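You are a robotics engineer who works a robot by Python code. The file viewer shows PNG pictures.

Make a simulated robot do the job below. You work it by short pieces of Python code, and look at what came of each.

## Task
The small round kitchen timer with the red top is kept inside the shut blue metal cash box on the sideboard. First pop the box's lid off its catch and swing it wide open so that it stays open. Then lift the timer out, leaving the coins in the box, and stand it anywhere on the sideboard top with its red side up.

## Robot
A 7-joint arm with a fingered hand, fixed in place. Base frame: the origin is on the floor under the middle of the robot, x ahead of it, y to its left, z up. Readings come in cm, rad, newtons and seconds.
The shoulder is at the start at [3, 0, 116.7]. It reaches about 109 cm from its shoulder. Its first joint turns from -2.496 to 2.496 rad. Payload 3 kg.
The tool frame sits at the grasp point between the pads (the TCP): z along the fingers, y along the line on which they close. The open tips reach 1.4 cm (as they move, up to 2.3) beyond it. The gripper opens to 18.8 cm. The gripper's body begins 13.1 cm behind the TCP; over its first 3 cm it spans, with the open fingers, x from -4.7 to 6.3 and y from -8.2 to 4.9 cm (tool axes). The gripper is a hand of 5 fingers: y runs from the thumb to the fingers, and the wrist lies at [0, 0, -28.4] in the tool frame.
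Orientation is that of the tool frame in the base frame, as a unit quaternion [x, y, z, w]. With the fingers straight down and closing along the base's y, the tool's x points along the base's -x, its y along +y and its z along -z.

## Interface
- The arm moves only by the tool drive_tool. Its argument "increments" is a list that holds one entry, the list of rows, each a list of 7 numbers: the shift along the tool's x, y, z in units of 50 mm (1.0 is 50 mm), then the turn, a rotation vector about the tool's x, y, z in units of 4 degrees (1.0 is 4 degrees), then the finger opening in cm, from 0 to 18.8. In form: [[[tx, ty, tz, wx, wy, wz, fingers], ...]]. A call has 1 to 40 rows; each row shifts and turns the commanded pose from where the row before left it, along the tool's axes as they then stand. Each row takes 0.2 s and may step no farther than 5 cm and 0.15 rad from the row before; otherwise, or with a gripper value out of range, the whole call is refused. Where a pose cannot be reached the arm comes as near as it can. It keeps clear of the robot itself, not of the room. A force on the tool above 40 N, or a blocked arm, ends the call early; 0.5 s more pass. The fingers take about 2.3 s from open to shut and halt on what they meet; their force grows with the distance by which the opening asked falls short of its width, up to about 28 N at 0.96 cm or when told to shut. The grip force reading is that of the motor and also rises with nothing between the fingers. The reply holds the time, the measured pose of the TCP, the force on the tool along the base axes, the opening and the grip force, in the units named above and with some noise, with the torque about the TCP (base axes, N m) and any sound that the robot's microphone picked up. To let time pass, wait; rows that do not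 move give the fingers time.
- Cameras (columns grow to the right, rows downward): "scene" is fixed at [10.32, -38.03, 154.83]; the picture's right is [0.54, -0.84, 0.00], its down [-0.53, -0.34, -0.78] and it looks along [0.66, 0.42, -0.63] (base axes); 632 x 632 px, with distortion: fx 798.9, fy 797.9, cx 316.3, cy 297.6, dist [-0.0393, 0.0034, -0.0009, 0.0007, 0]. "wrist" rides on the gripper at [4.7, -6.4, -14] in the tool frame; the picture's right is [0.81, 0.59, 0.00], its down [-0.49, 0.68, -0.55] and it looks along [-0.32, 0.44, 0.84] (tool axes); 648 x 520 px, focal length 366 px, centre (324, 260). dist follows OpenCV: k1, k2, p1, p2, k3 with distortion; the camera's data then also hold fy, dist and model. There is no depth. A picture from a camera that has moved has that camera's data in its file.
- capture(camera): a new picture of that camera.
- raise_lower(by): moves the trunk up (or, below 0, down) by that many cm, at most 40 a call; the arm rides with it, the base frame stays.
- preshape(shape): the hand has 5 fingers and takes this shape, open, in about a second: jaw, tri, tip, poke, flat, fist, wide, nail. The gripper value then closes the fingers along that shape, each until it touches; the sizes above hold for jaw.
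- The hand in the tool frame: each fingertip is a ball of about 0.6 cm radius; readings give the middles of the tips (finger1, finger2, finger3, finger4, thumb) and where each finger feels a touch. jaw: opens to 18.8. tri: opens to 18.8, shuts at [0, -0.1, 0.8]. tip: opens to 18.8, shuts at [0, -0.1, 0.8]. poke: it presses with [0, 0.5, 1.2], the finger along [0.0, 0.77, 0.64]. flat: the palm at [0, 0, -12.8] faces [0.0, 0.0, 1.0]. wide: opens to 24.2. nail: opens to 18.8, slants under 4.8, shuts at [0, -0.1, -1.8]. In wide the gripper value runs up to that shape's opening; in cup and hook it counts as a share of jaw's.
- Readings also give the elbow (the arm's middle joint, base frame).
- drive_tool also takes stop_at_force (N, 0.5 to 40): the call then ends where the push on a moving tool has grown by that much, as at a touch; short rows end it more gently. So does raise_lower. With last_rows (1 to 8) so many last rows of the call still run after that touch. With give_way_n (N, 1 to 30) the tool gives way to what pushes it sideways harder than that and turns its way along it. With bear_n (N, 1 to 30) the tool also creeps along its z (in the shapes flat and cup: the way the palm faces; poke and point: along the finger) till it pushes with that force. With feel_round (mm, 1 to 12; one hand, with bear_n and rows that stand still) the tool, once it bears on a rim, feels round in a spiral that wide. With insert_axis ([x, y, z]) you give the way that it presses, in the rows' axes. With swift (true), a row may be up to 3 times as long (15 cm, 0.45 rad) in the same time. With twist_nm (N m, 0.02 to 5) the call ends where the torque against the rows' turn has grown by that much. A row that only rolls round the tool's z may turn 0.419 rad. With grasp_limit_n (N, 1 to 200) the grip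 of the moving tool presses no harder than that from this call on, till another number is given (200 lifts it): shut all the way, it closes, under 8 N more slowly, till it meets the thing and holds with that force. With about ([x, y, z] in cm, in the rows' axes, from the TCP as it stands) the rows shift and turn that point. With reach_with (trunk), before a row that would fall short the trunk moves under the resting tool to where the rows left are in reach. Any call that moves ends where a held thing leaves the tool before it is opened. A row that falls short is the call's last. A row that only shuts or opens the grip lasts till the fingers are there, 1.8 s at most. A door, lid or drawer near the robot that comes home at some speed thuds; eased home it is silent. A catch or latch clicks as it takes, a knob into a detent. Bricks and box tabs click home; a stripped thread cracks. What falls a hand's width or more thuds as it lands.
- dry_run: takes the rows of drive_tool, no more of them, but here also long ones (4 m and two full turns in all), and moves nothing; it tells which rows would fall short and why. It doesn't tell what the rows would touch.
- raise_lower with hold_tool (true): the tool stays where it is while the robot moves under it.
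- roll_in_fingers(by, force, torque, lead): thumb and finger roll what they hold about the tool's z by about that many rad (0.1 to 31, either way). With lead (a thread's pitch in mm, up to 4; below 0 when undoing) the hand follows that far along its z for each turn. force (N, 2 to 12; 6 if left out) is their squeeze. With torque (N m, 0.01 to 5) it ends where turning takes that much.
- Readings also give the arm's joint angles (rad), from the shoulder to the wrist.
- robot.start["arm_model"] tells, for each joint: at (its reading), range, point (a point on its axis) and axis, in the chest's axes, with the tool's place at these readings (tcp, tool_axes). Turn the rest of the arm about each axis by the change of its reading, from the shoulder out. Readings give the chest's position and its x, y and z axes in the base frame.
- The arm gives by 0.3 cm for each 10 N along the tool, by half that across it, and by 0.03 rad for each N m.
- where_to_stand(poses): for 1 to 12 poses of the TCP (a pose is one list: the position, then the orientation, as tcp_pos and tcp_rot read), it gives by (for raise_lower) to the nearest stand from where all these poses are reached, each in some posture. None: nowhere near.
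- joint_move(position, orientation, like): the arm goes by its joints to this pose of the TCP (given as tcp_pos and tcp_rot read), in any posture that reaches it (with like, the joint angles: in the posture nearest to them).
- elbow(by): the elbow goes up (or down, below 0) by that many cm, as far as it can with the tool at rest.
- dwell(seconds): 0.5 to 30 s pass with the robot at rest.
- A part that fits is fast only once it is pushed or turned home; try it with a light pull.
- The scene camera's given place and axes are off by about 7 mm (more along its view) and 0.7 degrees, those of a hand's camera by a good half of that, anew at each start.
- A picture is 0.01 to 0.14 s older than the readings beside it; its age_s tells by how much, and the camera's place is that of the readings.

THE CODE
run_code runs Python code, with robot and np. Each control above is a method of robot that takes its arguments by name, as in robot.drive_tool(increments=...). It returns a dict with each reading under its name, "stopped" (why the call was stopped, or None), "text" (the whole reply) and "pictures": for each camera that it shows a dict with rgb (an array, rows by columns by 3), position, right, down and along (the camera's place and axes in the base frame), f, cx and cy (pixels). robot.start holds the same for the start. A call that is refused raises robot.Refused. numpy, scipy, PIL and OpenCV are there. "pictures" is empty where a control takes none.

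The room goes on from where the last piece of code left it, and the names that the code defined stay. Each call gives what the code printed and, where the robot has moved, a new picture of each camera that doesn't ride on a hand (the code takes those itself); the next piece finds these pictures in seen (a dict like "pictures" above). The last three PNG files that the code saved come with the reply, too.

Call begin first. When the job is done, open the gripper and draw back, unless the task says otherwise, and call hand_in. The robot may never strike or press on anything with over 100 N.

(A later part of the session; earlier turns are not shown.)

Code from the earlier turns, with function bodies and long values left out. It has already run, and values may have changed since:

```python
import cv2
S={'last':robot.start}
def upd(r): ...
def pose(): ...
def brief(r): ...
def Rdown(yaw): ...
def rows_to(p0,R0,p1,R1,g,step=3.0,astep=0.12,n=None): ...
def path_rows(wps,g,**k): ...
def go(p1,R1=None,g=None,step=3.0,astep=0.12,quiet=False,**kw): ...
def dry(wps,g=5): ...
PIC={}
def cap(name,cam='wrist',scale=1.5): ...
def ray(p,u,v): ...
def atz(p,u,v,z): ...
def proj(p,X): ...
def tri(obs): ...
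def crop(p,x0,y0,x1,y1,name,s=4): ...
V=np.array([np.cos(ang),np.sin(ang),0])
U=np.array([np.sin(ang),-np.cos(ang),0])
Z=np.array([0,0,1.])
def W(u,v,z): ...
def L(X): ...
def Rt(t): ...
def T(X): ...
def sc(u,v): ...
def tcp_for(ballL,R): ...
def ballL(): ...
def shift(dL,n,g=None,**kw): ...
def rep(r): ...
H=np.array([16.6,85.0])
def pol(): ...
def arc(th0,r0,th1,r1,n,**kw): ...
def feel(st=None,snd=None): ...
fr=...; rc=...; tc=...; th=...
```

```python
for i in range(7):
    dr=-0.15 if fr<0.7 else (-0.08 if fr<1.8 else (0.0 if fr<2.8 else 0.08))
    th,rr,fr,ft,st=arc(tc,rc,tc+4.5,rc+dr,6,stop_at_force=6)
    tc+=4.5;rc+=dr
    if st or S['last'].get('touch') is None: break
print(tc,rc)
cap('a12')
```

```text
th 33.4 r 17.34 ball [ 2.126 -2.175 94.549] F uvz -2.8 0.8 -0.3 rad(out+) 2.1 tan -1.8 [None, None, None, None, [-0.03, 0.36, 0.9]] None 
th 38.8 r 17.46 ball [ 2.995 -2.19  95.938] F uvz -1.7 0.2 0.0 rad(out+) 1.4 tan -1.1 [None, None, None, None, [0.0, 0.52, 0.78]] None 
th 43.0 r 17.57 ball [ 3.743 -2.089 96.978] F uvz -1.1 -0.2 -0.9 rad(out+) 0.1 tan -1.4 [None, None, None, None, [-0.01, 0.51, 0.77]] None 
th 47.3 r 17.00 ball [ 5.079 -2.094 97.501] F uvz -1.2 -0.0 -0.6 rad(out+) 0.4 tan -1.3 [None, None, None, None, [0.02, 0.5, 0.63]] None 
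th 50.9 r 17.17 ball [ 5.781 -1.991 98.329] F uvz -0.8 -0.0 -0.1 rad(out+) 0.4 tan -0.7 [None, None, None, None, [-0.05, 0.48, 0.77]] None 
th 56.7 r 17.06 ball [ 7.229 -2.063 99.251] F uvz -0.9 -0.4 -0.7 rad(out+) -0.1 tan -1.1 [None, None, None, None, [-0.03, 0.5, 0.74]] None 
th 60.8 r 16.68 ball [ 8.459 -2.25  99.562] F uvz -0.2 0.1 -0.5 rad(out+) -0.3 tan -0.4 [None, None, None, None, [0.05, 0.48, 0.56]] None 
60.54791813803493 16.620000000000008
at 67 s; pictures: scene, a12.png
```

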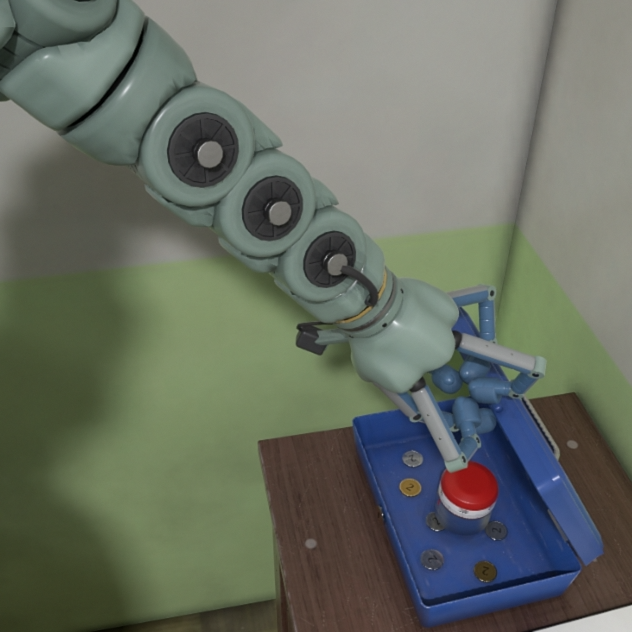

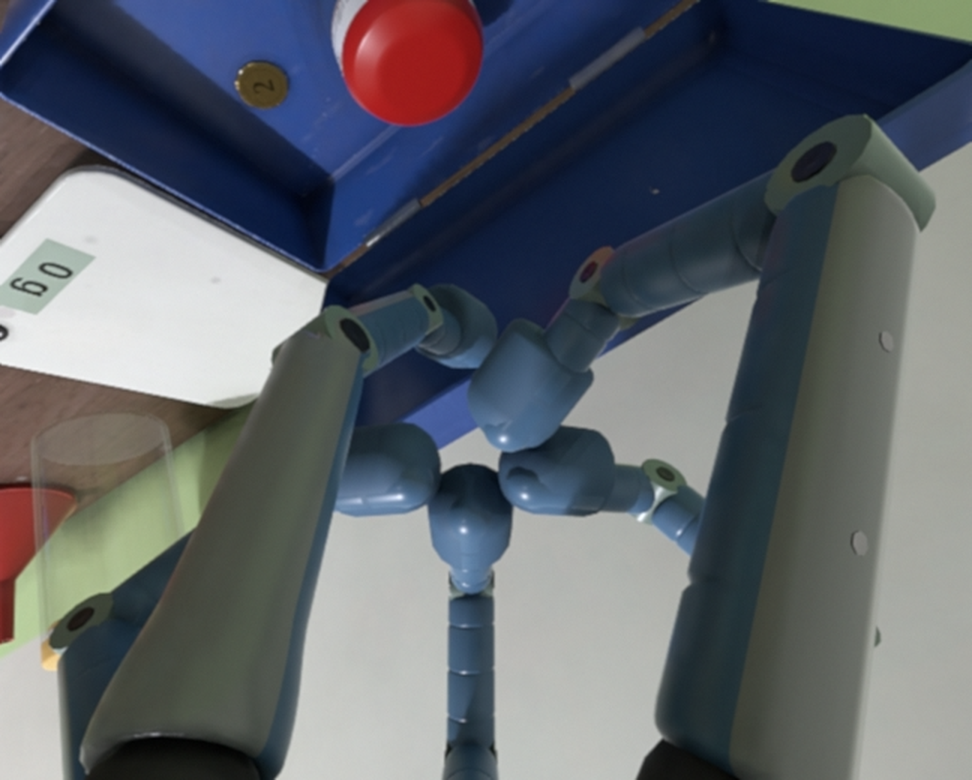

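```python
shift((0.6,0,-0.45),6,stop_at_force=4);feel()
shift((1.2,0,-0.1),8,stop_at_force=4);feel()
cap('a13');s=cap('s13','scene');crop(s,400,270,632,600,'c',3)
```

```text
t 68.6 tcp [ 8.498 -2.262 99.61 ] ball [ 9.004 -2.268 99.092] F [-0.668  0.88  -0.3  ] op 0.02 0.0 stop None {'touch': [None, None, None, None, [0.01, -0.56, -0.29]]}
th 61.6 r 16.01 ball [ 8.991 -2.239 99.092] F uvz -0.3 -0.4 -0.5 rad(out+) -0.3 tan -0.6 [None, None, None, None, [-0.02, -0.49, -0.31]] None 
t 71.3 tcp [ 9.821 -1.961 99.74 ] ball [10.271 -1.959 99.178] F [-1.548  0.212 -0.6  ] op 0.02 0.0 stop None {'touch': [None, None, None, None, [-0.01, -1.26, -1.0]]}
th 65.9 r 15.43 ball [10.311 -2.029 99.091] F uvz -0.3 0.0 -0.8 rad(out+) -0.6 tan -0.6 [None, None, None, None, [-0.01, -1.29, -1.07]] None
at 72 s; pictures: scene, a13.png, s13.png, c.png
```

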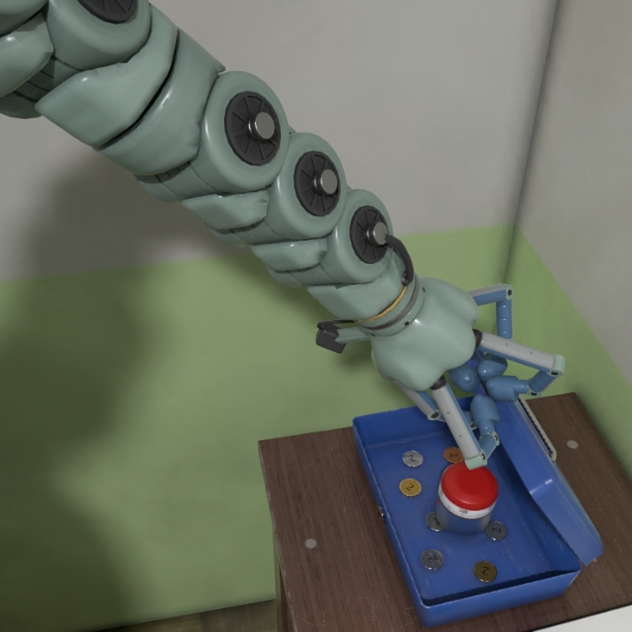

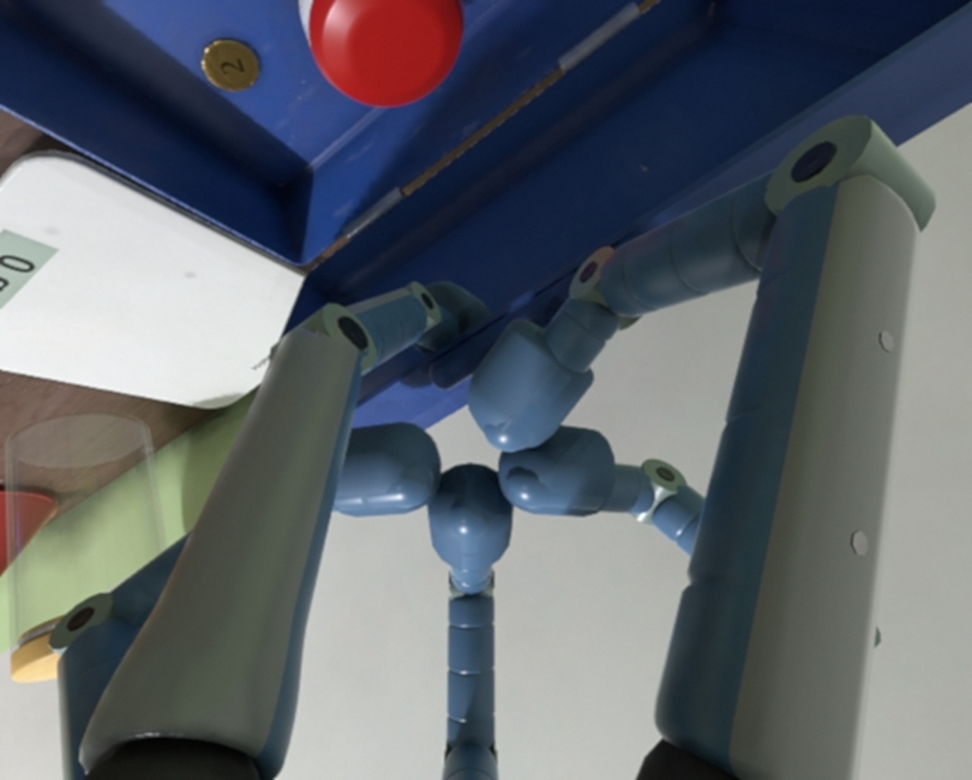

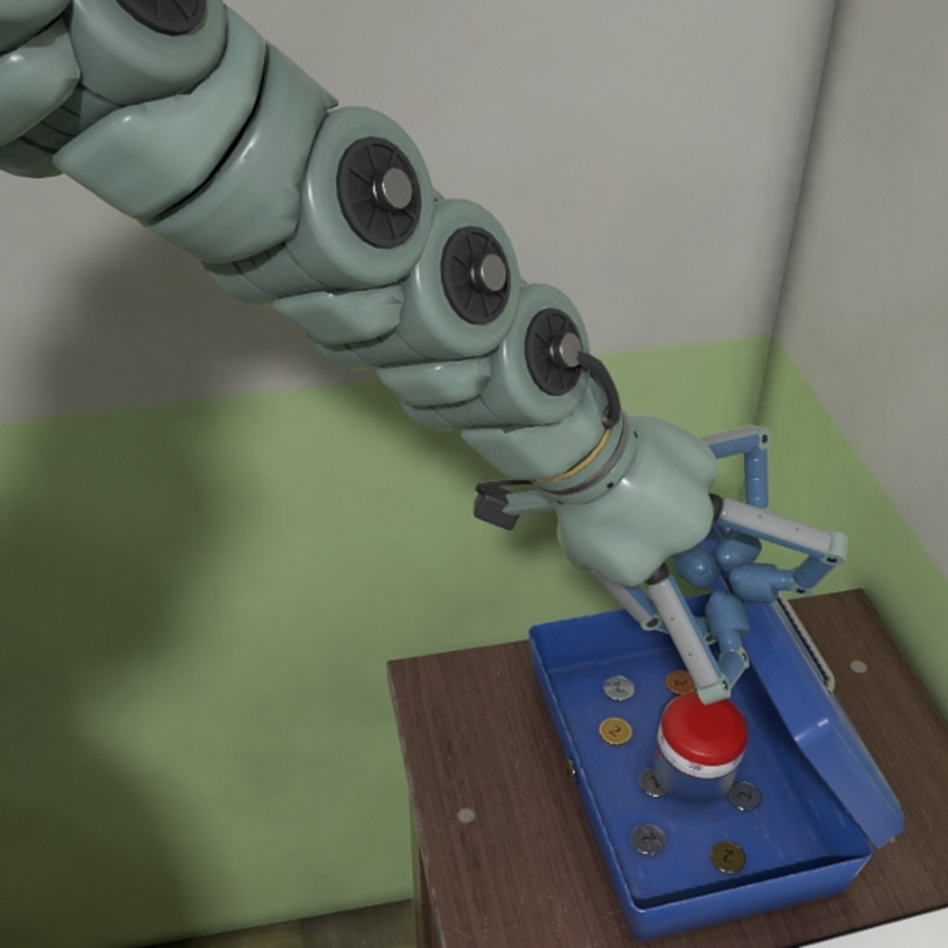

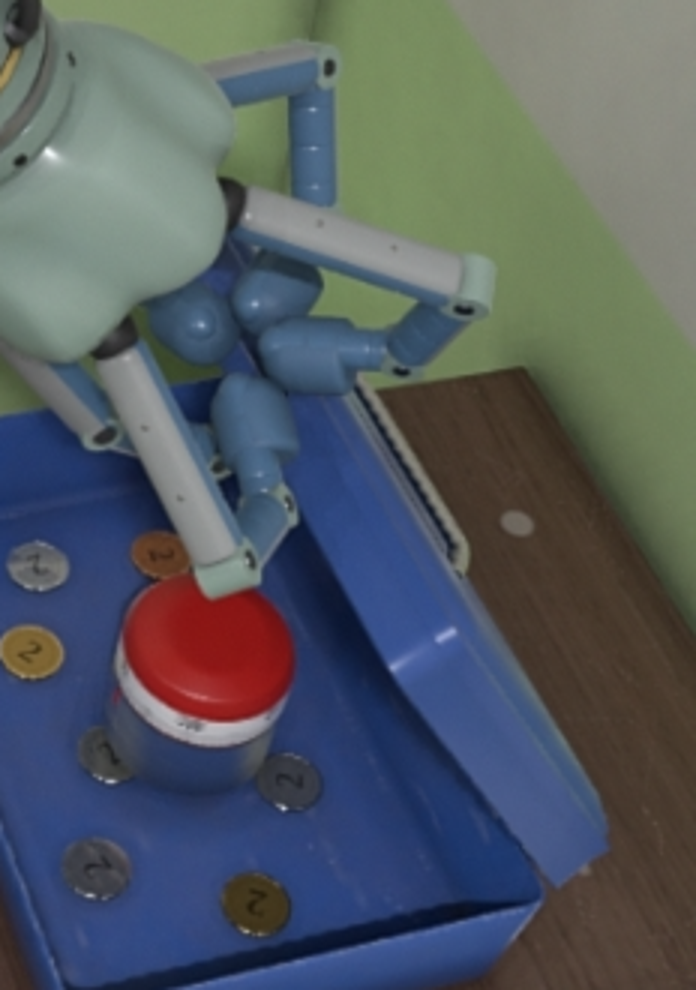

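```python
tc=60.;rc=17.
def estep(dth,target):
    global tc,rc,fr,ft
    dr=float(np.clip((fr-target)*0.05,-0.12,0.1))
    th,rr,_,_,st=arc(tc,rc,tc+dth,rc+dr,6,stop_at_force=5)
    tc+=dth;rc+=dr
    f=np.array(S['last']['mean force']);c,s_=np.cos(np.radians(tc)),np.sin(np.radians(tc))
    fr=-(f@U)*c+f[2]*s_;ft=(f@U)*s_+f[2]*c
    print('   tc %.1f rc %.2f fr %.1f ft %.1f'%(tc,rc,fr,ft))
    return st
fr=-0.6
for i in range(5):
    st=estep(4,-2)
    if st or S['last'].get('touch') is None: break
cap('a14')
```

```text
th 69.8 r 15.80 ball [11.155 -2.112 99.831] F uvz 0.1 -0.2 -0.7 rad(out+) -0.7 tan -0.1 [None, None, None, None, [0.06, -1.33, -0.95]] None 
   tc 64.0 rc 17.07 fr -0.7 ft -0.2
th 74.1 r 15.87 ball [ 12.255  -2.131 100.261] F uvz 0.2 -0.0 -1.5 rad(out+) -1.5 tan -0.2 [None, None, None, None, [-0.02, -1.11, -0.67]] None 
   tc 68.0 rc 17.14 fr -1.5 ft -0.3
th 79.0 r 16.06 ball [ 13.544  -2.132 100.762] F uvz 0.5 -0.4 -1.6 rad(out+) -1.7 tan 0.1 [None, None, None, None, [-0.11, -0.98, -0.56]] None 
   tc 72.0 rc 17.16 fr -1.7 ft -0.1
th 83.0 r 16.04 ball [ 14.651  -2.069 100.922] F uvz 0.1 0.1 -1.8 rad(out+) -1.8 tan -0.1 [None, None, None, None, [0.06, -0.66, -0.45]] None 
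   tc 76.0 rc 17.18 fr -1.8 ft -0.3
th 87.4 r 16.32 ball [ 15.856  -2.173 101.302] F uvz 0.1 -0.3 -1.8 rad(out+) -1.8 tan 0.0 [None, None, None, None, [0.01, -0.51, -0.33]] None 
   tc 80.0 rc 17.19 fr -1.7 ft -0.2
at 83 s; pictures: scene, a14.png
```

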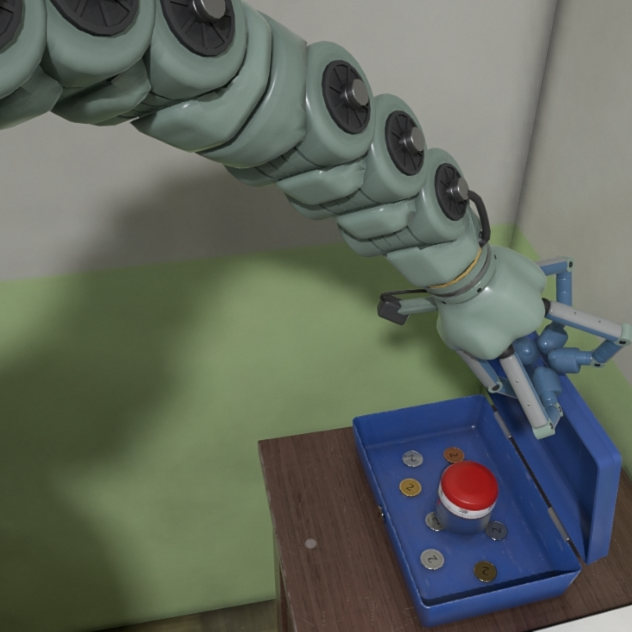

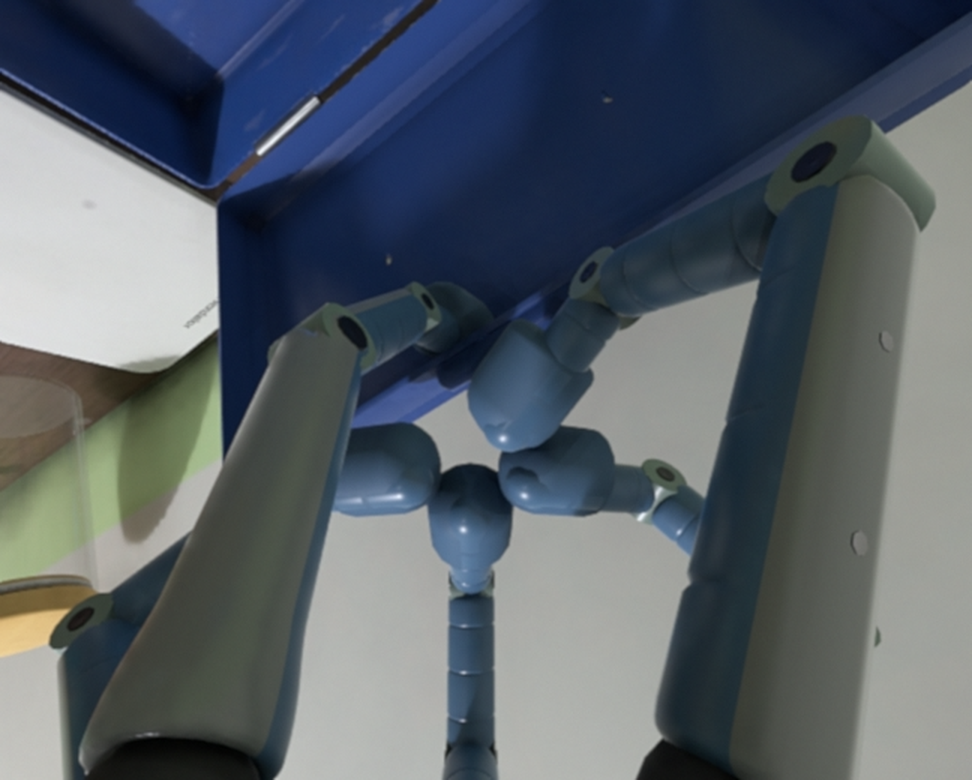

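```python
tc=85.;rc=16.4
for i in range(9):
    st=estep(3.5,-2.7)
    if st or S['last'].get('touch') is None or ft<-1.5: break
cap('a15')
```

```text
th 90.1 r 16.44 ball [ 16.621  -2.152 101.441] F uvz 0.4 0.7 -2.0 rad(out+) -2.0 tan 0.4 [None, None, None, None, [0.0, -0.12, 0.15]] None 
   tc 88.5 rc 16.45 fr -2.1 ft 0.3
th 94.2 r 16.38 ball [ 17.794  -2.07  101.332] F uvz 0.1 -0.1 -2.2 rad(out+) -2.2 tan 0.3 [None, None, None, None, [-0.01, 0.27, 0.44]] None 
   tc 92.0 rc 16.48 fr -2.2 ft 0.2
th 97.8 r 16.39 ball [ 18.814  -2.005 101.24 ] F uvz 0.4 0.3 -3.0 rad(out+) -2.9 tan 0.8 [None, None, None, None, [-0.01, 0.37, 0.53]] None 
   tc 95.5 rc 16.50 fr -2.9 ft 0.6
th 101.0 r 16.50 ball [ 19.76   -2.077 101.19 ] F uvz -0.1 -0.2 -5.1 rad(out+) -5.1 tan 0.9 [None, None, None, None, [0.0, 0.23, 0.55]] None 
   tc 99.0 rc 16.49 fr -5.1 ft 0.7
th 105.1 r 16.44 ball [ 20.87   -2.02  100.873] F uvz -0.2 0.3 -3.9 rad(out+) -3.8 tan 0.8 [None, None, None, None, [0.04, 0.4, 0.55]] None 
   tc 102.5 rc 16.37 fr -3.8 ft 0.6
th 108.4 r 16.46 ball [ 21.798  -1.985 100.615] F uvz 0.5 -0.2 -2.8 rad(out+) -2.5 tan 1.3 [None, None, None, None, [-0.04, 0.26, 0.54]] None 
   tc 106.0 rc 16.32 fr -2.6 ft 1.2
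th 111.7 r 16.47 ball [ 22.699  -2.179 100.297] F uvz -2.9 -0.1 -1.1 rad(out+) -2.0 tan -2.3 [None, None, None, None, [-0.13, 0.28, 0.85]] None 
   tc 109.5 rc 16.33 fr -2.0 ft -2.3
at 98 s; pictures: scene, a15.png
```

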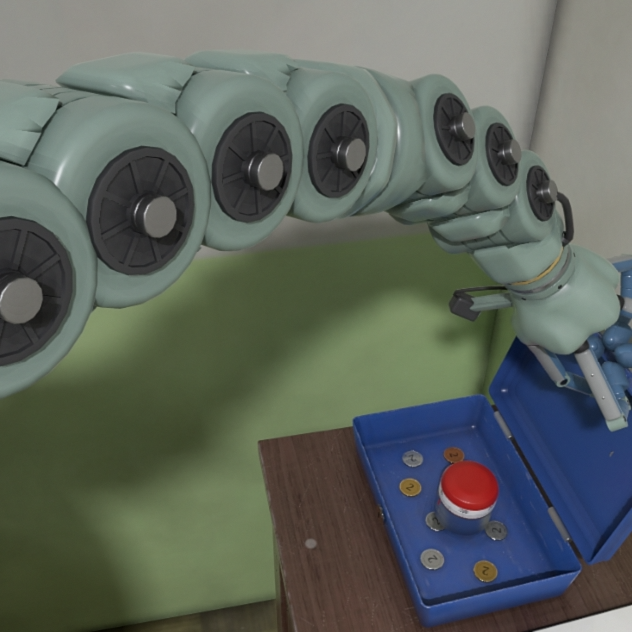

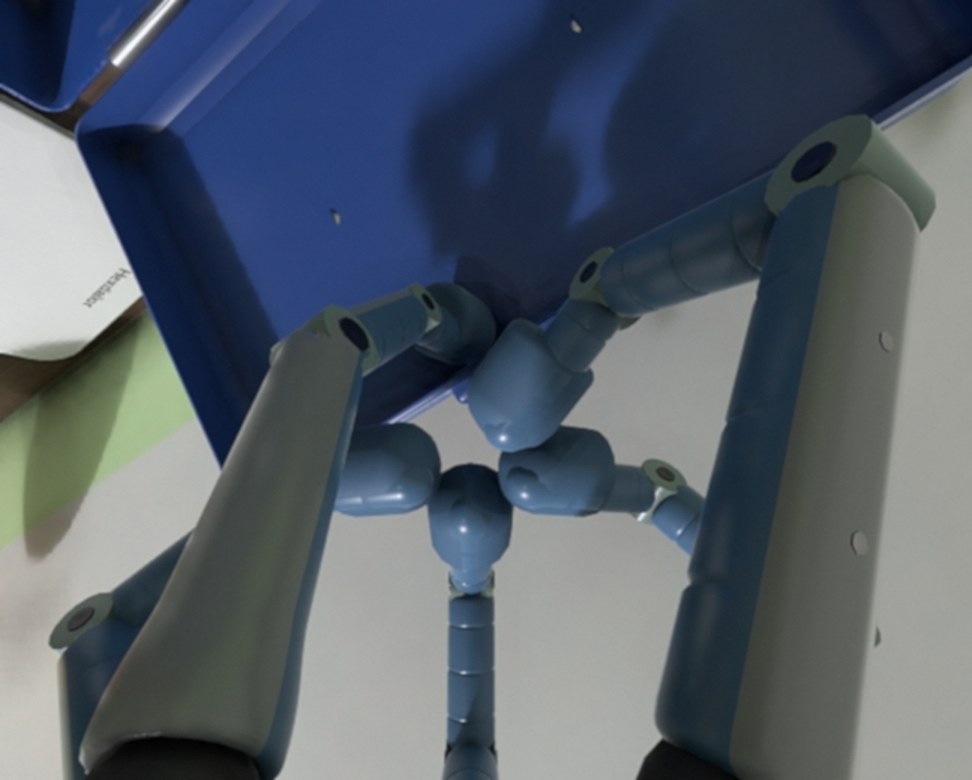

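```python
shift((-0.4,0,-0.8),8);feel()
shift((-4,0,0),8,stop_at_force=4);feel()
shift((-12,0,5),8)
cap('a16')
```

```text
t 99.8 tcp [ 21.731  -2.027 100.27 ] ball [22.198 -2.015 99.607] F [0.645 0.183 0.1  ] op 0.02 0.1 stop None {}
th 111.8 r 15.48 ball [22.342 -1.965 99.377] F uvz 0.1 0.0 0.3 rad(out+) 0.3 tan -0.0 None None 
t 102.5 tcp [ 17.896  -1.832 100.18 ] ball [18.364 -1.817 99.518] F [-0.456 -0.687 -1.1  ] op 0.02 0.0 stop None {}
th 96.9 r 14.60 ball [18.363 -1.847 99.498] F uvz 0.1 0.0 0.0 rad(out+) 0.0 tan 0.1 None None 
t 105.1 tcp [  5.732  -2.051 105.25 ] ball [  6.2    -2.038 104.588] F [-0.472  0.517  0.   ] op 0.02 0.0 stop None {}
at 105 s; pictures: scene, a16.png
```

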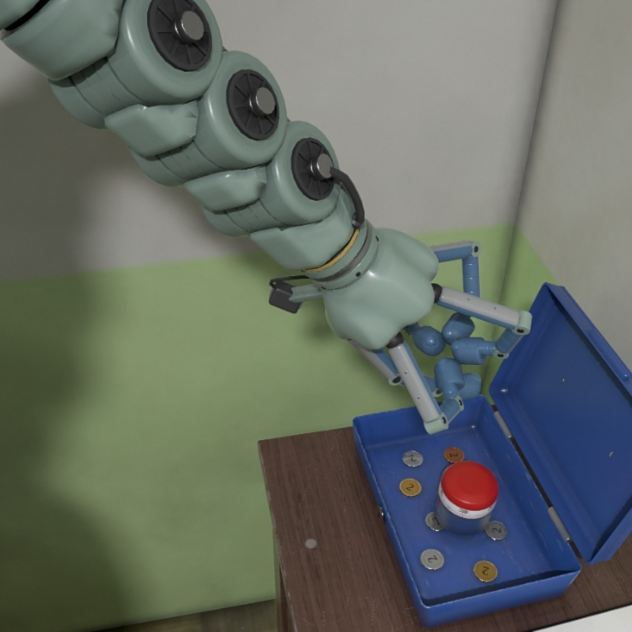

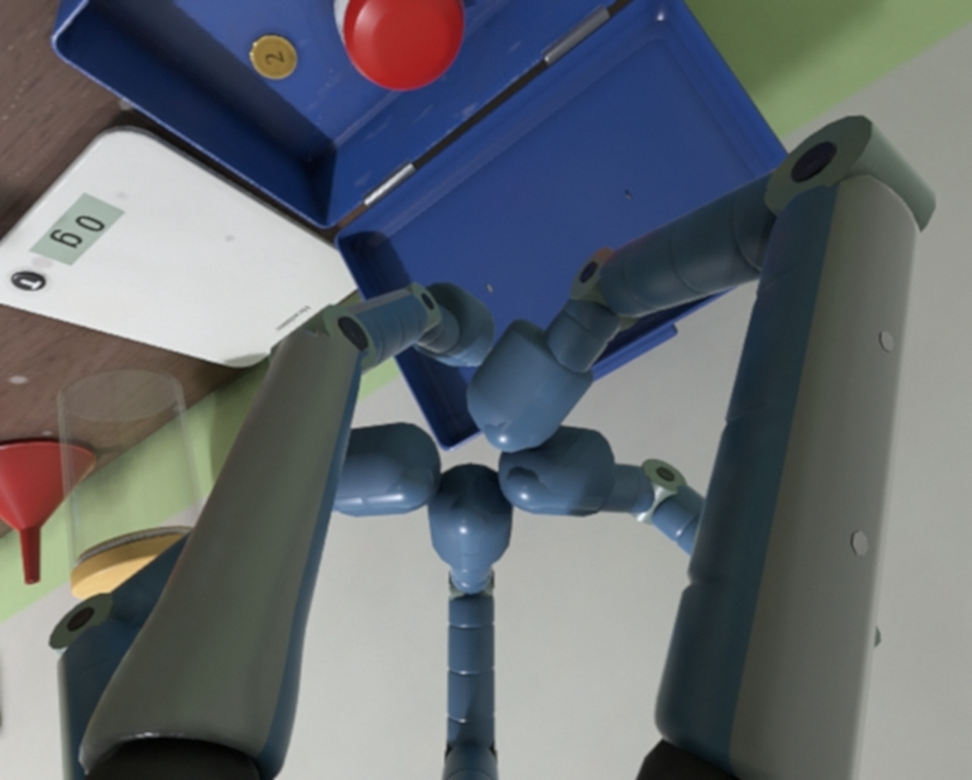

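```python
go(W(-3,0,106),Rdown(-100),g=0)
r=upd(robot.preshape(shape='jaw'));S['g']=18.8
upd(robot.dwell(seconds=1));print(S['last']['fingertips'])
cap('b1');PIC['sb']=robot.capture(camera='scene')['pictures']['scene']
go(W(2,0,98),Rdown(-100),g=18.8)
cap('b2')
```

```text
{'stopped': None, 'clock': 107.3, 'tcp_pos': [55.0, -14.87, 106.16], 'tcp_rot': [0.768, 0.641, 0.0, -0.004], 'wrist_force': [0.2, -0.2, -0.1], 'torque': [0.01, -0.02, 0.0], 'opening': 0.02, 'grip_force': 0.1, 'joint angles': [0.063, 0.3, 0.178, 0.264, -0.232, 0.391, -0.077]}
{"joints allow a turn about the tool's z of": [3.142, -2.793]}
[[9.47, -3.13, 0.78], [5.84, 8.19, 0.76], [-5.99, 8.04, 0.84], [-9.52, -3.08, 0.75], [-0.03, -10.01, 0.8]]
{'stopped': None, 'clock': 110.7, 'tcp_pos': [58.54, -18.19, 97.96], 'tcp_rot': [0.764, 0.645, -0.003, 0.0], 'wrist_force': [-0.3, -0.1, 0.2], 'torque': [0.0, 0.01, 0.04], 'opening': 18.8, 'grip_force': 0.0, 'joint angles': [0.049, 0.403, 0.197, 0.183, -0.154, 0.393, -0.192]}
{"joints allow a turn about the tool's z of": [3.316, -2.793]}
at 111 s; pictures: scene, b1.png, b2.png
```

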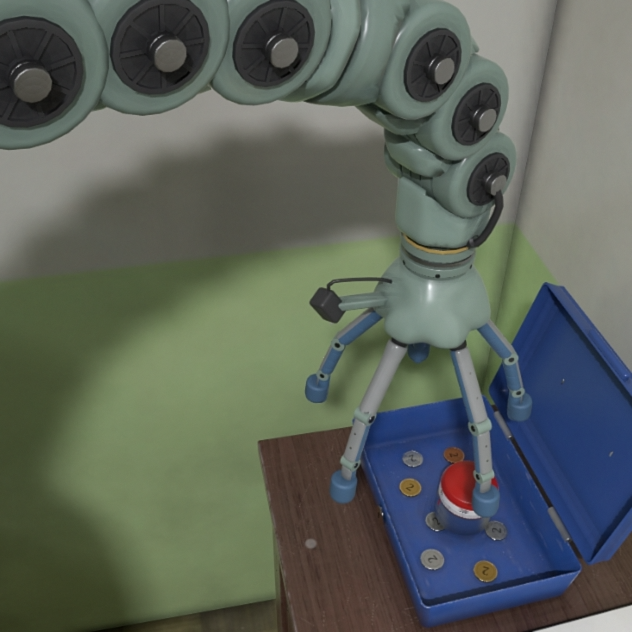

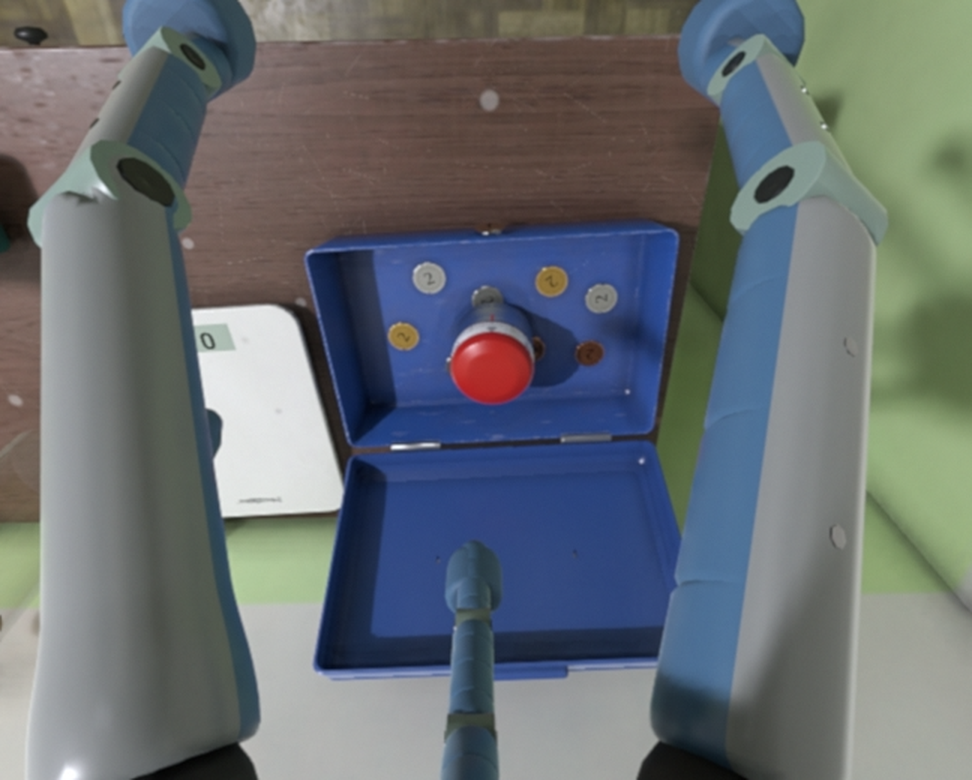

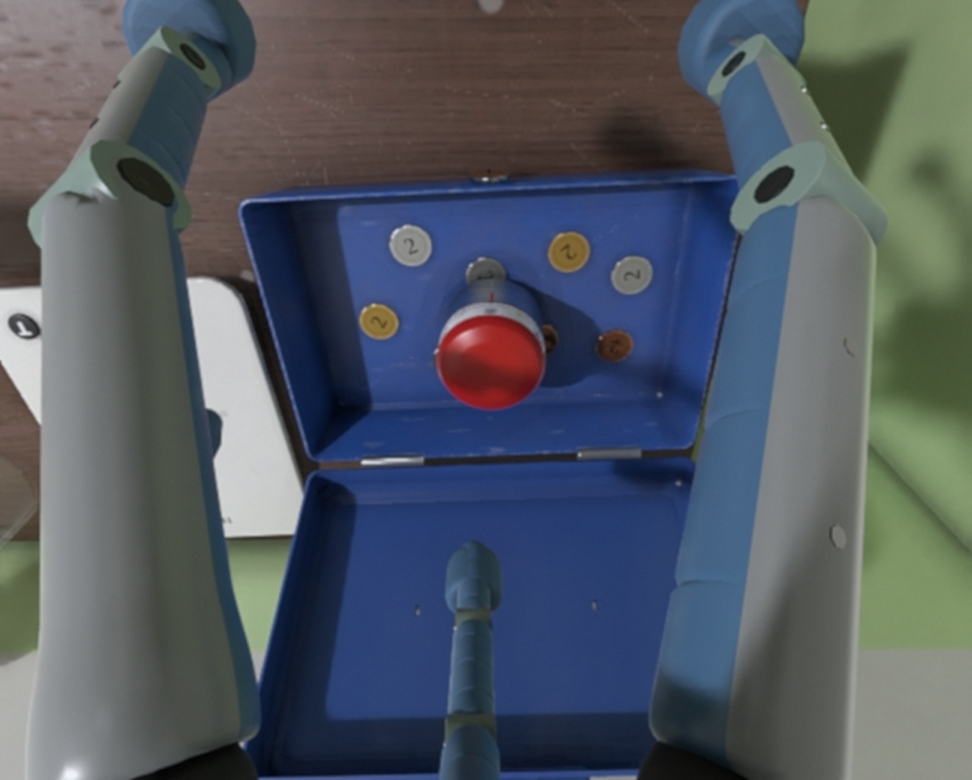

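```python
def redc(p,u0,v0,rad=70):
    im=p['rgb'].astype(int);m=((im[...,0]>1.8*im[...,1])&(im[...,0]>1.6*im[...,2])&(im[...,0]>45)).astype(np.uint8)
    n,lab,st,ce=cv2.connectedComponentsWithStats(m)
    k=lab[int(v0),int(u0)]
    c=max(cv2.findContours((lab==k).astype(np.uint8),cv2.RETR_EXTERNAL,cv2.CHAIN_APPROX_NONE)[0],key=len)
    return cv2.fitEllipse(cv2.convexHull(c))
obs=[]
for n,u,v in [('b1',328,250),('b2',327,248),('a11',354,158),('sb',469,485)]:
    e=redc(PIC[n],u,v);print(n,e);obs.append((PIC[n],e[0][0]+.5,e[0][1]+.5,max(e[1])))
for sel in ([0,1,2],[0,1,2,3],[0,1,3]):
    X,er=tri([obs[i][:3] for i in sel]);print(L(X),er,[ (o[3]+1)*((X-o[0]['position'])@o[0]['along'])/o[0]['f'] for o in obs])
for n,a,b in [('c1',(428.5,278),(410,245)),('c2',(551.5,281.5),(568.5,252)),('c3',(403.5,336),(379,321))]:
    print(n,L(tri([(PIC['b1'],a[0]/1.5,a[1]/1.5),(PIC['b2'],b[0]/1.5,b[1]/1.5)])[0]),L(atz(PIC['b2'],b[0]/1.5,b[1]/1.5,80.4)))
crop(PIC['sb'],410,440,530,560,'c',8)
crop(PIC['a11'],270,50,420,200,'c2',6)
```

```text
b1 ((327.3448791503906, 244.68325805664062), (46.641510009765625, 53.791988372802734), 92.69062042236328)
b2 ((326.42578125, 240.66452026367188), (61.59496307373047, 69.7801742553711), 94.20402526855469)
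Traceback (most recent call last):
  File "code26", line 10, in <module>
    e=redc(PIC[n],u,v);print(n,e);obs.append((PIC[n],e[0][0]+.5,e[0][1]+.5,max(e[1])))
  File "code26", line 7, in redc
    return cv2.fitEllipse(cv2.convexHull(c))
           ~~~~~~~~~~~~~~^^^^^^^^^^^^^^^^^^^
cv2.error: OpenCV(4.12.0) /io/opencv/modules/imgproc/src/shapedescr.cpp:361: error: (-201:Incorrect size of input array) There should be at least 5 points to fit the ellipse in function 'fitEllipseNoDirect'
at 111 s; pictures: none, as the robot has not moved
```

```python
obs=[]
for n,u,v in [('b1',328,250),('b2',327,248),('sb',469,485)]:
    e=redc(PIC[n],u,v);print(n,e);obs.append((PIC[n],e[0][0]+.5,e[0][1]+.5,max(e[1])))
obs.append((PIC['a11'],532/1.5,233/1.5,84))
for sel in ([0,1,3],[0,1,2,3],[0,1,2]):
    X,er=tri([obs[i][:3] for i in sel]);print(L(X),er,[ (o[3]+1)*((X-o[0]['position'])@o[0]['along'])/o[0]['f'] for o in obs])
for n,a,b in [('c1',(428.5,278),(410,245)),('c2',(551.5,281.5),(568.5,252)),('c3',(403.5,336),(379,321))]:
    print(n,L(tri([(PIC['b1'],a[0]/1.5,a[1]/1.5),(PIC['b2'],b[0]/1.5,b[1]/1.5)])[0]),L(atz(PIC['b2'],b[0]/1.5,b[1]/1.5,80.4)))
crop(PIC['sb'],410,440,530,560,'c',8)
crop(PIC['a11'],270,50,420,200,'c2',6)
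```

```text
b1 ((327.3448791503906, 244.68325805664062), (46.641510009765625, 53.791988372802734), 92.69062042236328)
b2 ((326.42578125, 240.66452026367188), (61.59496307373047, 69.7801742553711), 94.20402526855469)
sb ((469.349853515625, 485.3594665527344), (47.43309783935547, 58.286434173583984), 115.18951416015625)
[ 9.662 -0.415 85.195] [array([ 0.1, -0.1]), array([-1.3, -0. ]), array([ 1.2, -0.6])] [np.float64(6.058167833609081), np.float64(5.972562456560698), np.float64(6.310429856081442), np.float64(6.1905589754224835)]
[ 9.391 -0.339 85.632] [array([ 0.7, -0.3]), array([-0.6, -0.2]), array([-0.4,  2.1]), array([3. , 1.6])] [np.float64(5.980819315601439), np.float64(5.87267892935275), np.float64(6.290064981984368), np.float64(6.090906361339708)]
[ 9.312 -0.34  85.916] [array([0.7, 0.4]), array([-0.6,  0.7]), array([-0.7,  0.6])] [np.float64(5.9386718760893995), np.float64(5.81837218381631), np.float64(6.275545975360419), np.float64(6.049453682208183)]
c1 [ 4.989 -5.104 78.407] [ 4.317 -4.725 80.4  ]
c2 [ 5.242  4.507 80.308] [ 5.245  4.545 80.4  ]
c3 [10.751 -8.203 76.917] [ 9.09  -7.337 80.4  ]
at 111 s; pictures: c.png, c2.png
```

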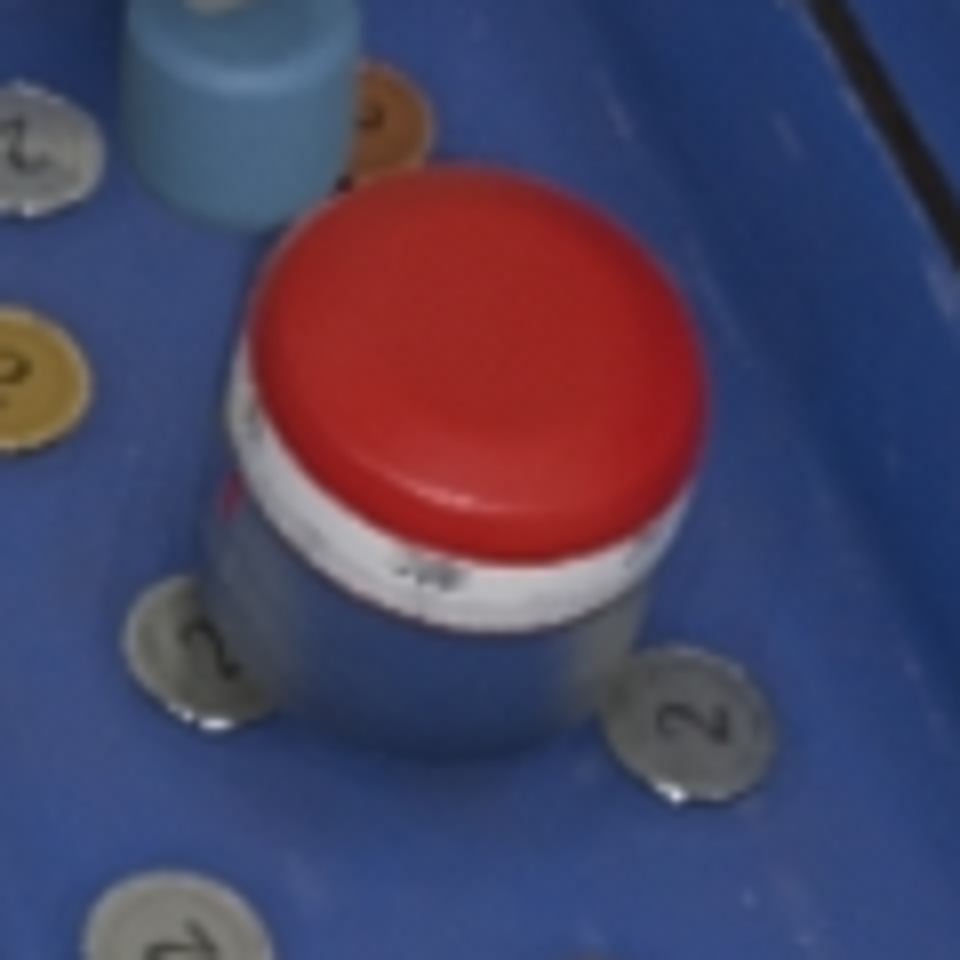

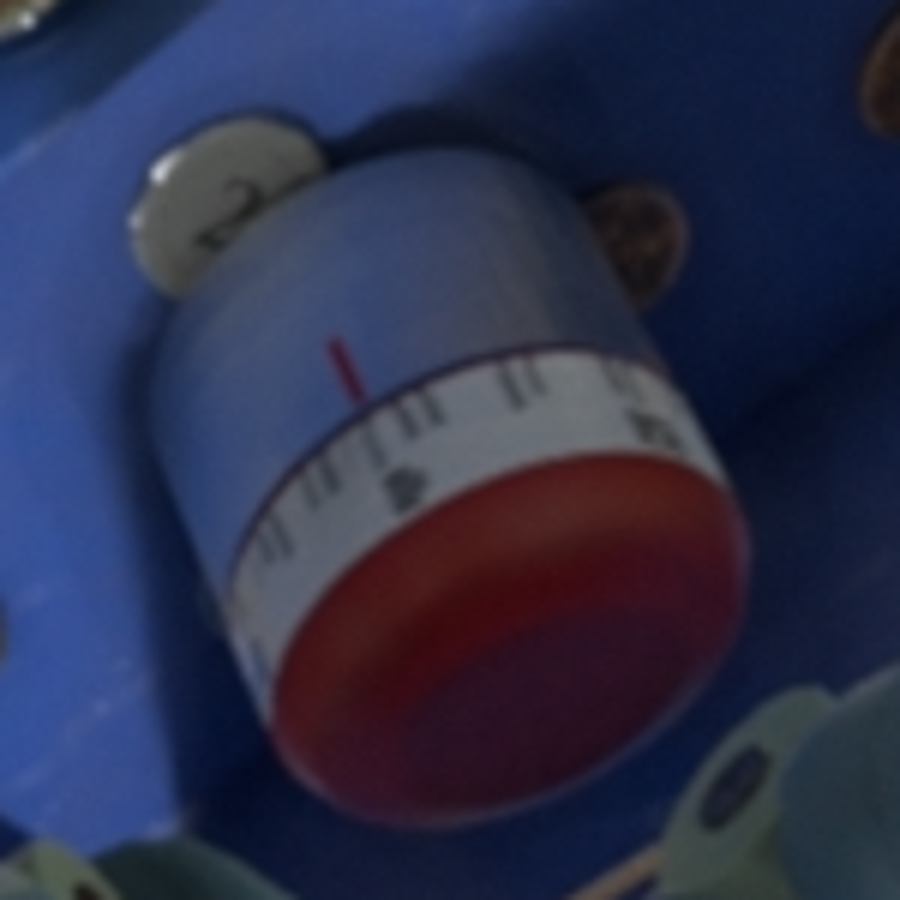

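```python
b1=PIC['b1']
for n,p,u,v in [('edge',b1,300,44),('edge',b1,650,36),('edge',b1,50,50),('scale fr',b1,280,305),('scale fr2',b1,195,310),('teal',b1,5,240),('dot3',b1,187,243),('teal a5',PIC['a5'],170,475),('teal a5b',PIC['a5'],95,425)]:
    print(n,L(atz(p,u/1.5,v/1.5,79.9)))
R0=Rt(0)
dry([(W(9.4,-0.35,95),R0),(W(9.4,-0.35,83.6),R0),(W(9.4,-0.35,95),R0),(W(-2,-21,95),R0),(W(-2,-21,83.4),R0)],g=8)
```

```text
edge [-11.231 -11.043  79.9  ]
edge [-10.214  10.592  79.9  ]
edge [-11.951 -26.682  79.9  ]
scale fr [  5.912 -16.97   79.9  ]
scale fr2 [  5.888 -23.841  79.9  ]
teal [ -0.56  -35.917  79.9  ]
dot3 [  0.553 -22.535  79.9  ]
teal a5 [  2.94  -41.733  79.9  ]
teal a5b [ -6.573 -36.595  79.9  ]
would fall short: row 3, 4 (row 3: the arm can't take that pose from this posture; short by 5.7 cm and 0.0 rad; another posture of the arm reaches the last pose; with reach_with the robot looks for a place from which the rows are in reach)
fingertips at the last pose, as now bent (base frame): [[45.7, -21.8, 82.4], [51.6, -32.1, 82.4], [43.6, -40.8, 82.4], [32.9, -35.8, 82.4], [34.2, -24.2, 82.3]]
at 111 s; pictures: scene
```

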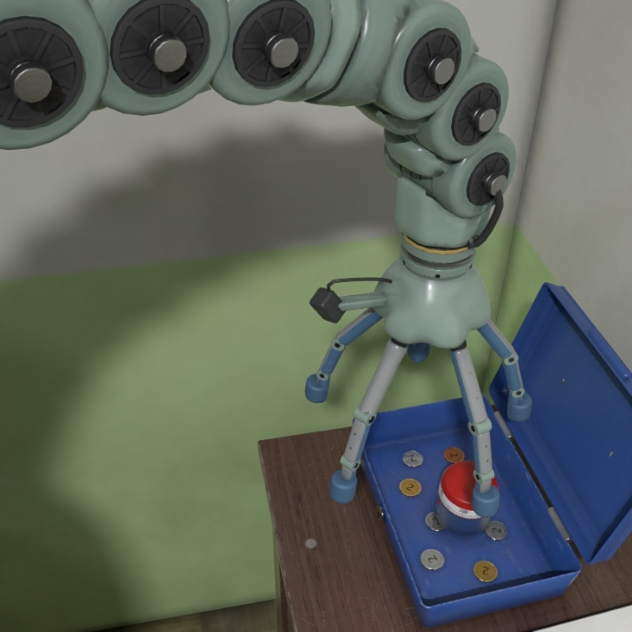

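```python
def PQ(p,R): return [float(x) for x in list(p)+list(R.as_quat())]
poses=[PQ(W(9.4,-0.35,95),R0),PQ(W(9.4,-0.35,83.6),R0),PQ(W(-2,-21,95),R0),PQ(W(-2,-21,83.4),R0)]
r=robot.where_to_stand(poses=poses);print(r['text'])
print(S['last']['text'])
```

```text
by: None
clock: 110.7
tcp_pos: [58.54, -18.19, 97.96]
tcp_rot: [0.764, 0.645, -0.003, 0.0]
wrist_force: [-0.3, -0.1, 0.2]
torque: [0.0, 0.01, 0.04]
opening: 18.8
grip_force: 0.0
shape: jaw
fingertips: [[9.47, -3.13, 0.78], [5.84, 8.19, 0.76], [-5.99, 8.04, 0.84], [-9.52, -3.08, 0.75], [-0.03, -10.01, 0.8]]
joint angles: [0.049, 0.403, 0.197, 0.183, -0.154, 0.393, -0.192]
elbow: [42.59, -11.96, 140.85]
joints allow a turn about the tool's z of: [3.316, -2.793]
trunk travel left (down, up): [-27.5, 21.5]
chest position: [-0.01, -0.02, 125.29]
chest axes: [[1.0, 0.0, -0.0002], [0.0, 1.0, 0.0001], [0.0002, -0.0001, 1.0]]
at 111 s; pictures: scene
```

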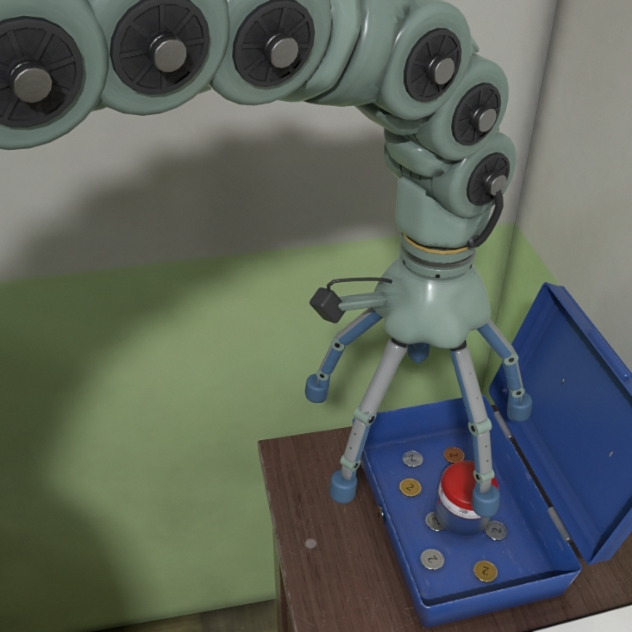

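```python
for n,q in zip(['above','grasp','above2','place'],poses):
    print(n,robot.where_to_stand(poses=[q])['text'])
for t in (5,10,15,20):
    print(t,robot.where_to_stand(poses=[PQ(W(9.4,-0.35,95),Rt(t)),PQ(W(9.4,-0.35,83.6),Rt(t))])['text'])
dry([(W(9.4,-0.35,95),R0),(W(9.4,-0.35,83.6),R0)],g=8)
print(robot.start['arm_model'])
```

```text
above by: 0.0
grasp by: -10.0
above2 by: 0.0
place by: 0.0
5 by: 0.0
10 by: 0.0
15 by: 0.0
20 by: 0.0
would fall short: row 3 (row 3: the arm can't take that pose from this posture; short by 5.7 cm and 0.0 rad; the last pose is in reach with the trunk moved by -10.0 cm; with reach_with the robot looks for a place from which the rows are in reach)
fingertips at the last pose, as now bent (base frame): [[68.1, -14.3, 82.7], [74.0, -24.6, 82.8], [65.9, -33.3, 82.7], [55.2, -28.3, 82.8], [56.6, -16.7, 82.7]]
{'at': [-0.05498, 0.35186, -0.18186, 0.037, 0.18623, 0.63478, -1.13394], 'range': [[-2.46091, 2.46091], [-0.41888, 0.64577], [-0.62832, 0.62832], [-0.29671, 0.64577], [-2.86234, 2.86234], [-0.68068, 0.68068], [-3.00197, 3.00197]], 'point': [[3.0, 0.0, -8.5], [9.0, 0.33, 10.31], [19.39, 2.0, 16.24], [39.21, 11.7, 26.21], [44.4, 14.13, 28.2], [57.73, 20.34, 23.37], [57.74, 20.34, 17.37]], 'axis': [[0.0, 0.0, -1.0], [-0.1648, 2.9955, 0.0], [0.9842, 0.0541, -1.7402], [-1.4413, 3.6648, -0.7011], [0.8562, 0.3994, 0.3276], [-1.2679, 2.7189, -0.001], [0.0003, -0.0002, -1.0]], 'slides': [False, False, False, False, False, False, False], 'tcp': [57.74, 20.33, -5.02], 'tool_axes': [[-1.0, 0.0005, -0.0003], [0.0005, 1.0, -0.0002], [0.0003, -0.0002, -1.0]]}
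at 111 s; pictures: scene
```

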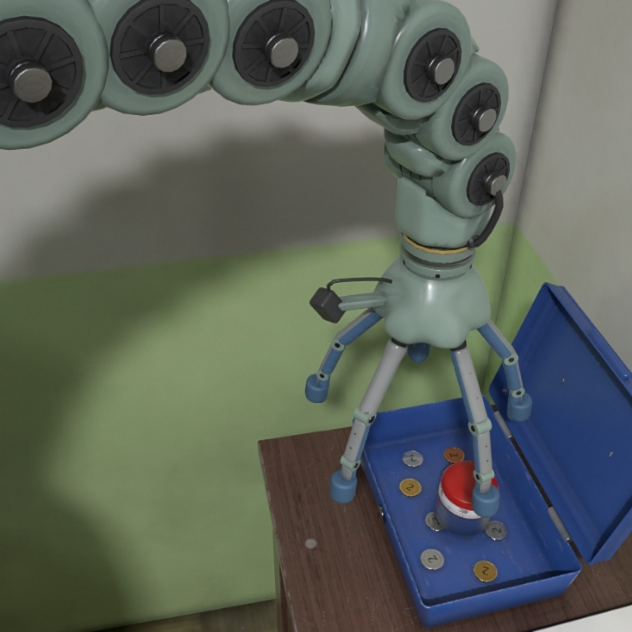

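```python
r=upd(robot.raise_lower(by=-12,hold_tool=True));brief(r);print(r['chest position'],r['elbow'])
dry([(W(2,0,98),R0),(W(9.4,-0.35,95),R0),(W(9.4,-0.35,83.6),R0),(W(9.4,-0.35,95),R0),(W(-2,-21,95),R0),(W(-2,-21,83.4),R0)],g=8)
```

```text
{'stopped': None, 'clock': 113.1, 'tcp_pos': [58.69, -18.3, 98.02], 'tcp_rot': [0.764, 0.645, -0.001, 0.004], 'wrist_force': [0.0, 0.3, 0.3], 'torque': [-0.03, 0.0, -0.01], 'opening': 18.8, 'grip_force': 0.1, 'joint angles': [0.124, 0.344, 0.133, 0.159, -0.141, 0.485, -0.168]}
[-0.07, -0.05, 113.22] [40.43, -11.63, 136.35]
would fall short: row 3, 5 (row 3: joint 6 at its end (1 is at the shoulder); short by 0.8 cm and 0.0 rad; another posture of the arm reaches the last pose; with reach_with the robot looks for a place from which the rows are in reach)
fingertips at the last pose, as now bent (base frame): [[45.5, -21.8, 82.6], [51.4, -32.1, 82.5], [43.3, -40.7, 82.5], [32.7, -35.8, 82.6], [34.0, -24.1, 82.6]]
at 113 s; pictures: scene
```

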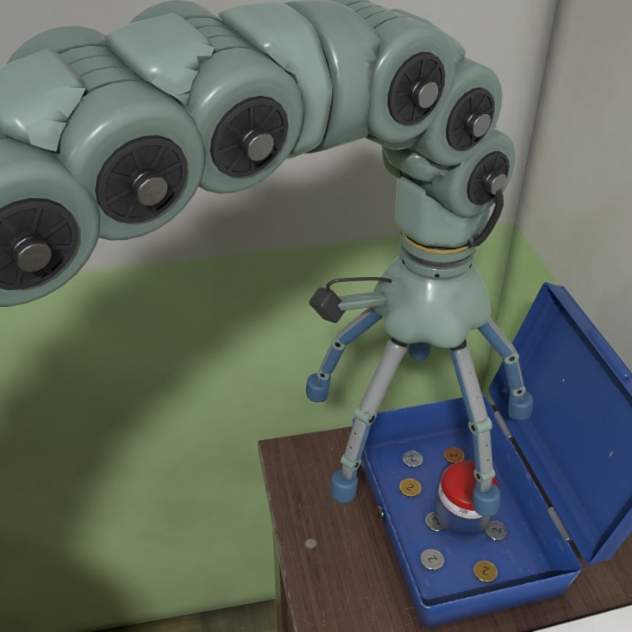

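```python
for t in (3,5,7):
    R_=Rt(t)
    rows=path_rows([(W(2,0,98),R_),(W(9.4,-0.35,94),R_),(W(9.4,-0.35,83.4),R_),(W(9.4,-0.35,94),R_),(W(-2,-21,94),R_),(W(-2,-21,83),R_)],8,step=4,astep=0.3)
    print(t,len(rows),robot.dry_run(increments=[rows])['text'])
```

```text
3 20 every row is in reach
fingertips at the last pose, as now bent (base frame): [[45.5, -21.8, 82.0], [51.4, -32.1, 82.6], [43.3, -40.7, 82.5], [32.7, -35.8, 82.1], [34.0, -24.1, 81.6]]
5 20 every row is in reach
fingertips at the last pose, as now bent (base frame): [[45.6, -21.9, 81.9], [51.4, -32.1, 82.9], [43.4, -40.7, 82.9], [32.7, -35.8, 82.0], [34.1, -24.2, 81.3]]
7 20 every row is in reach
fingertips at the last pose, as now bent (base frame): [[45.6, -21.9, 81.8], [51.4, -32.1, 83.1], [43.3, -40.7, 83.1], [32.7, -35.8, 81.9], [34.1, -24.2, 80.9]]
at 113 s; pictures: scene
```

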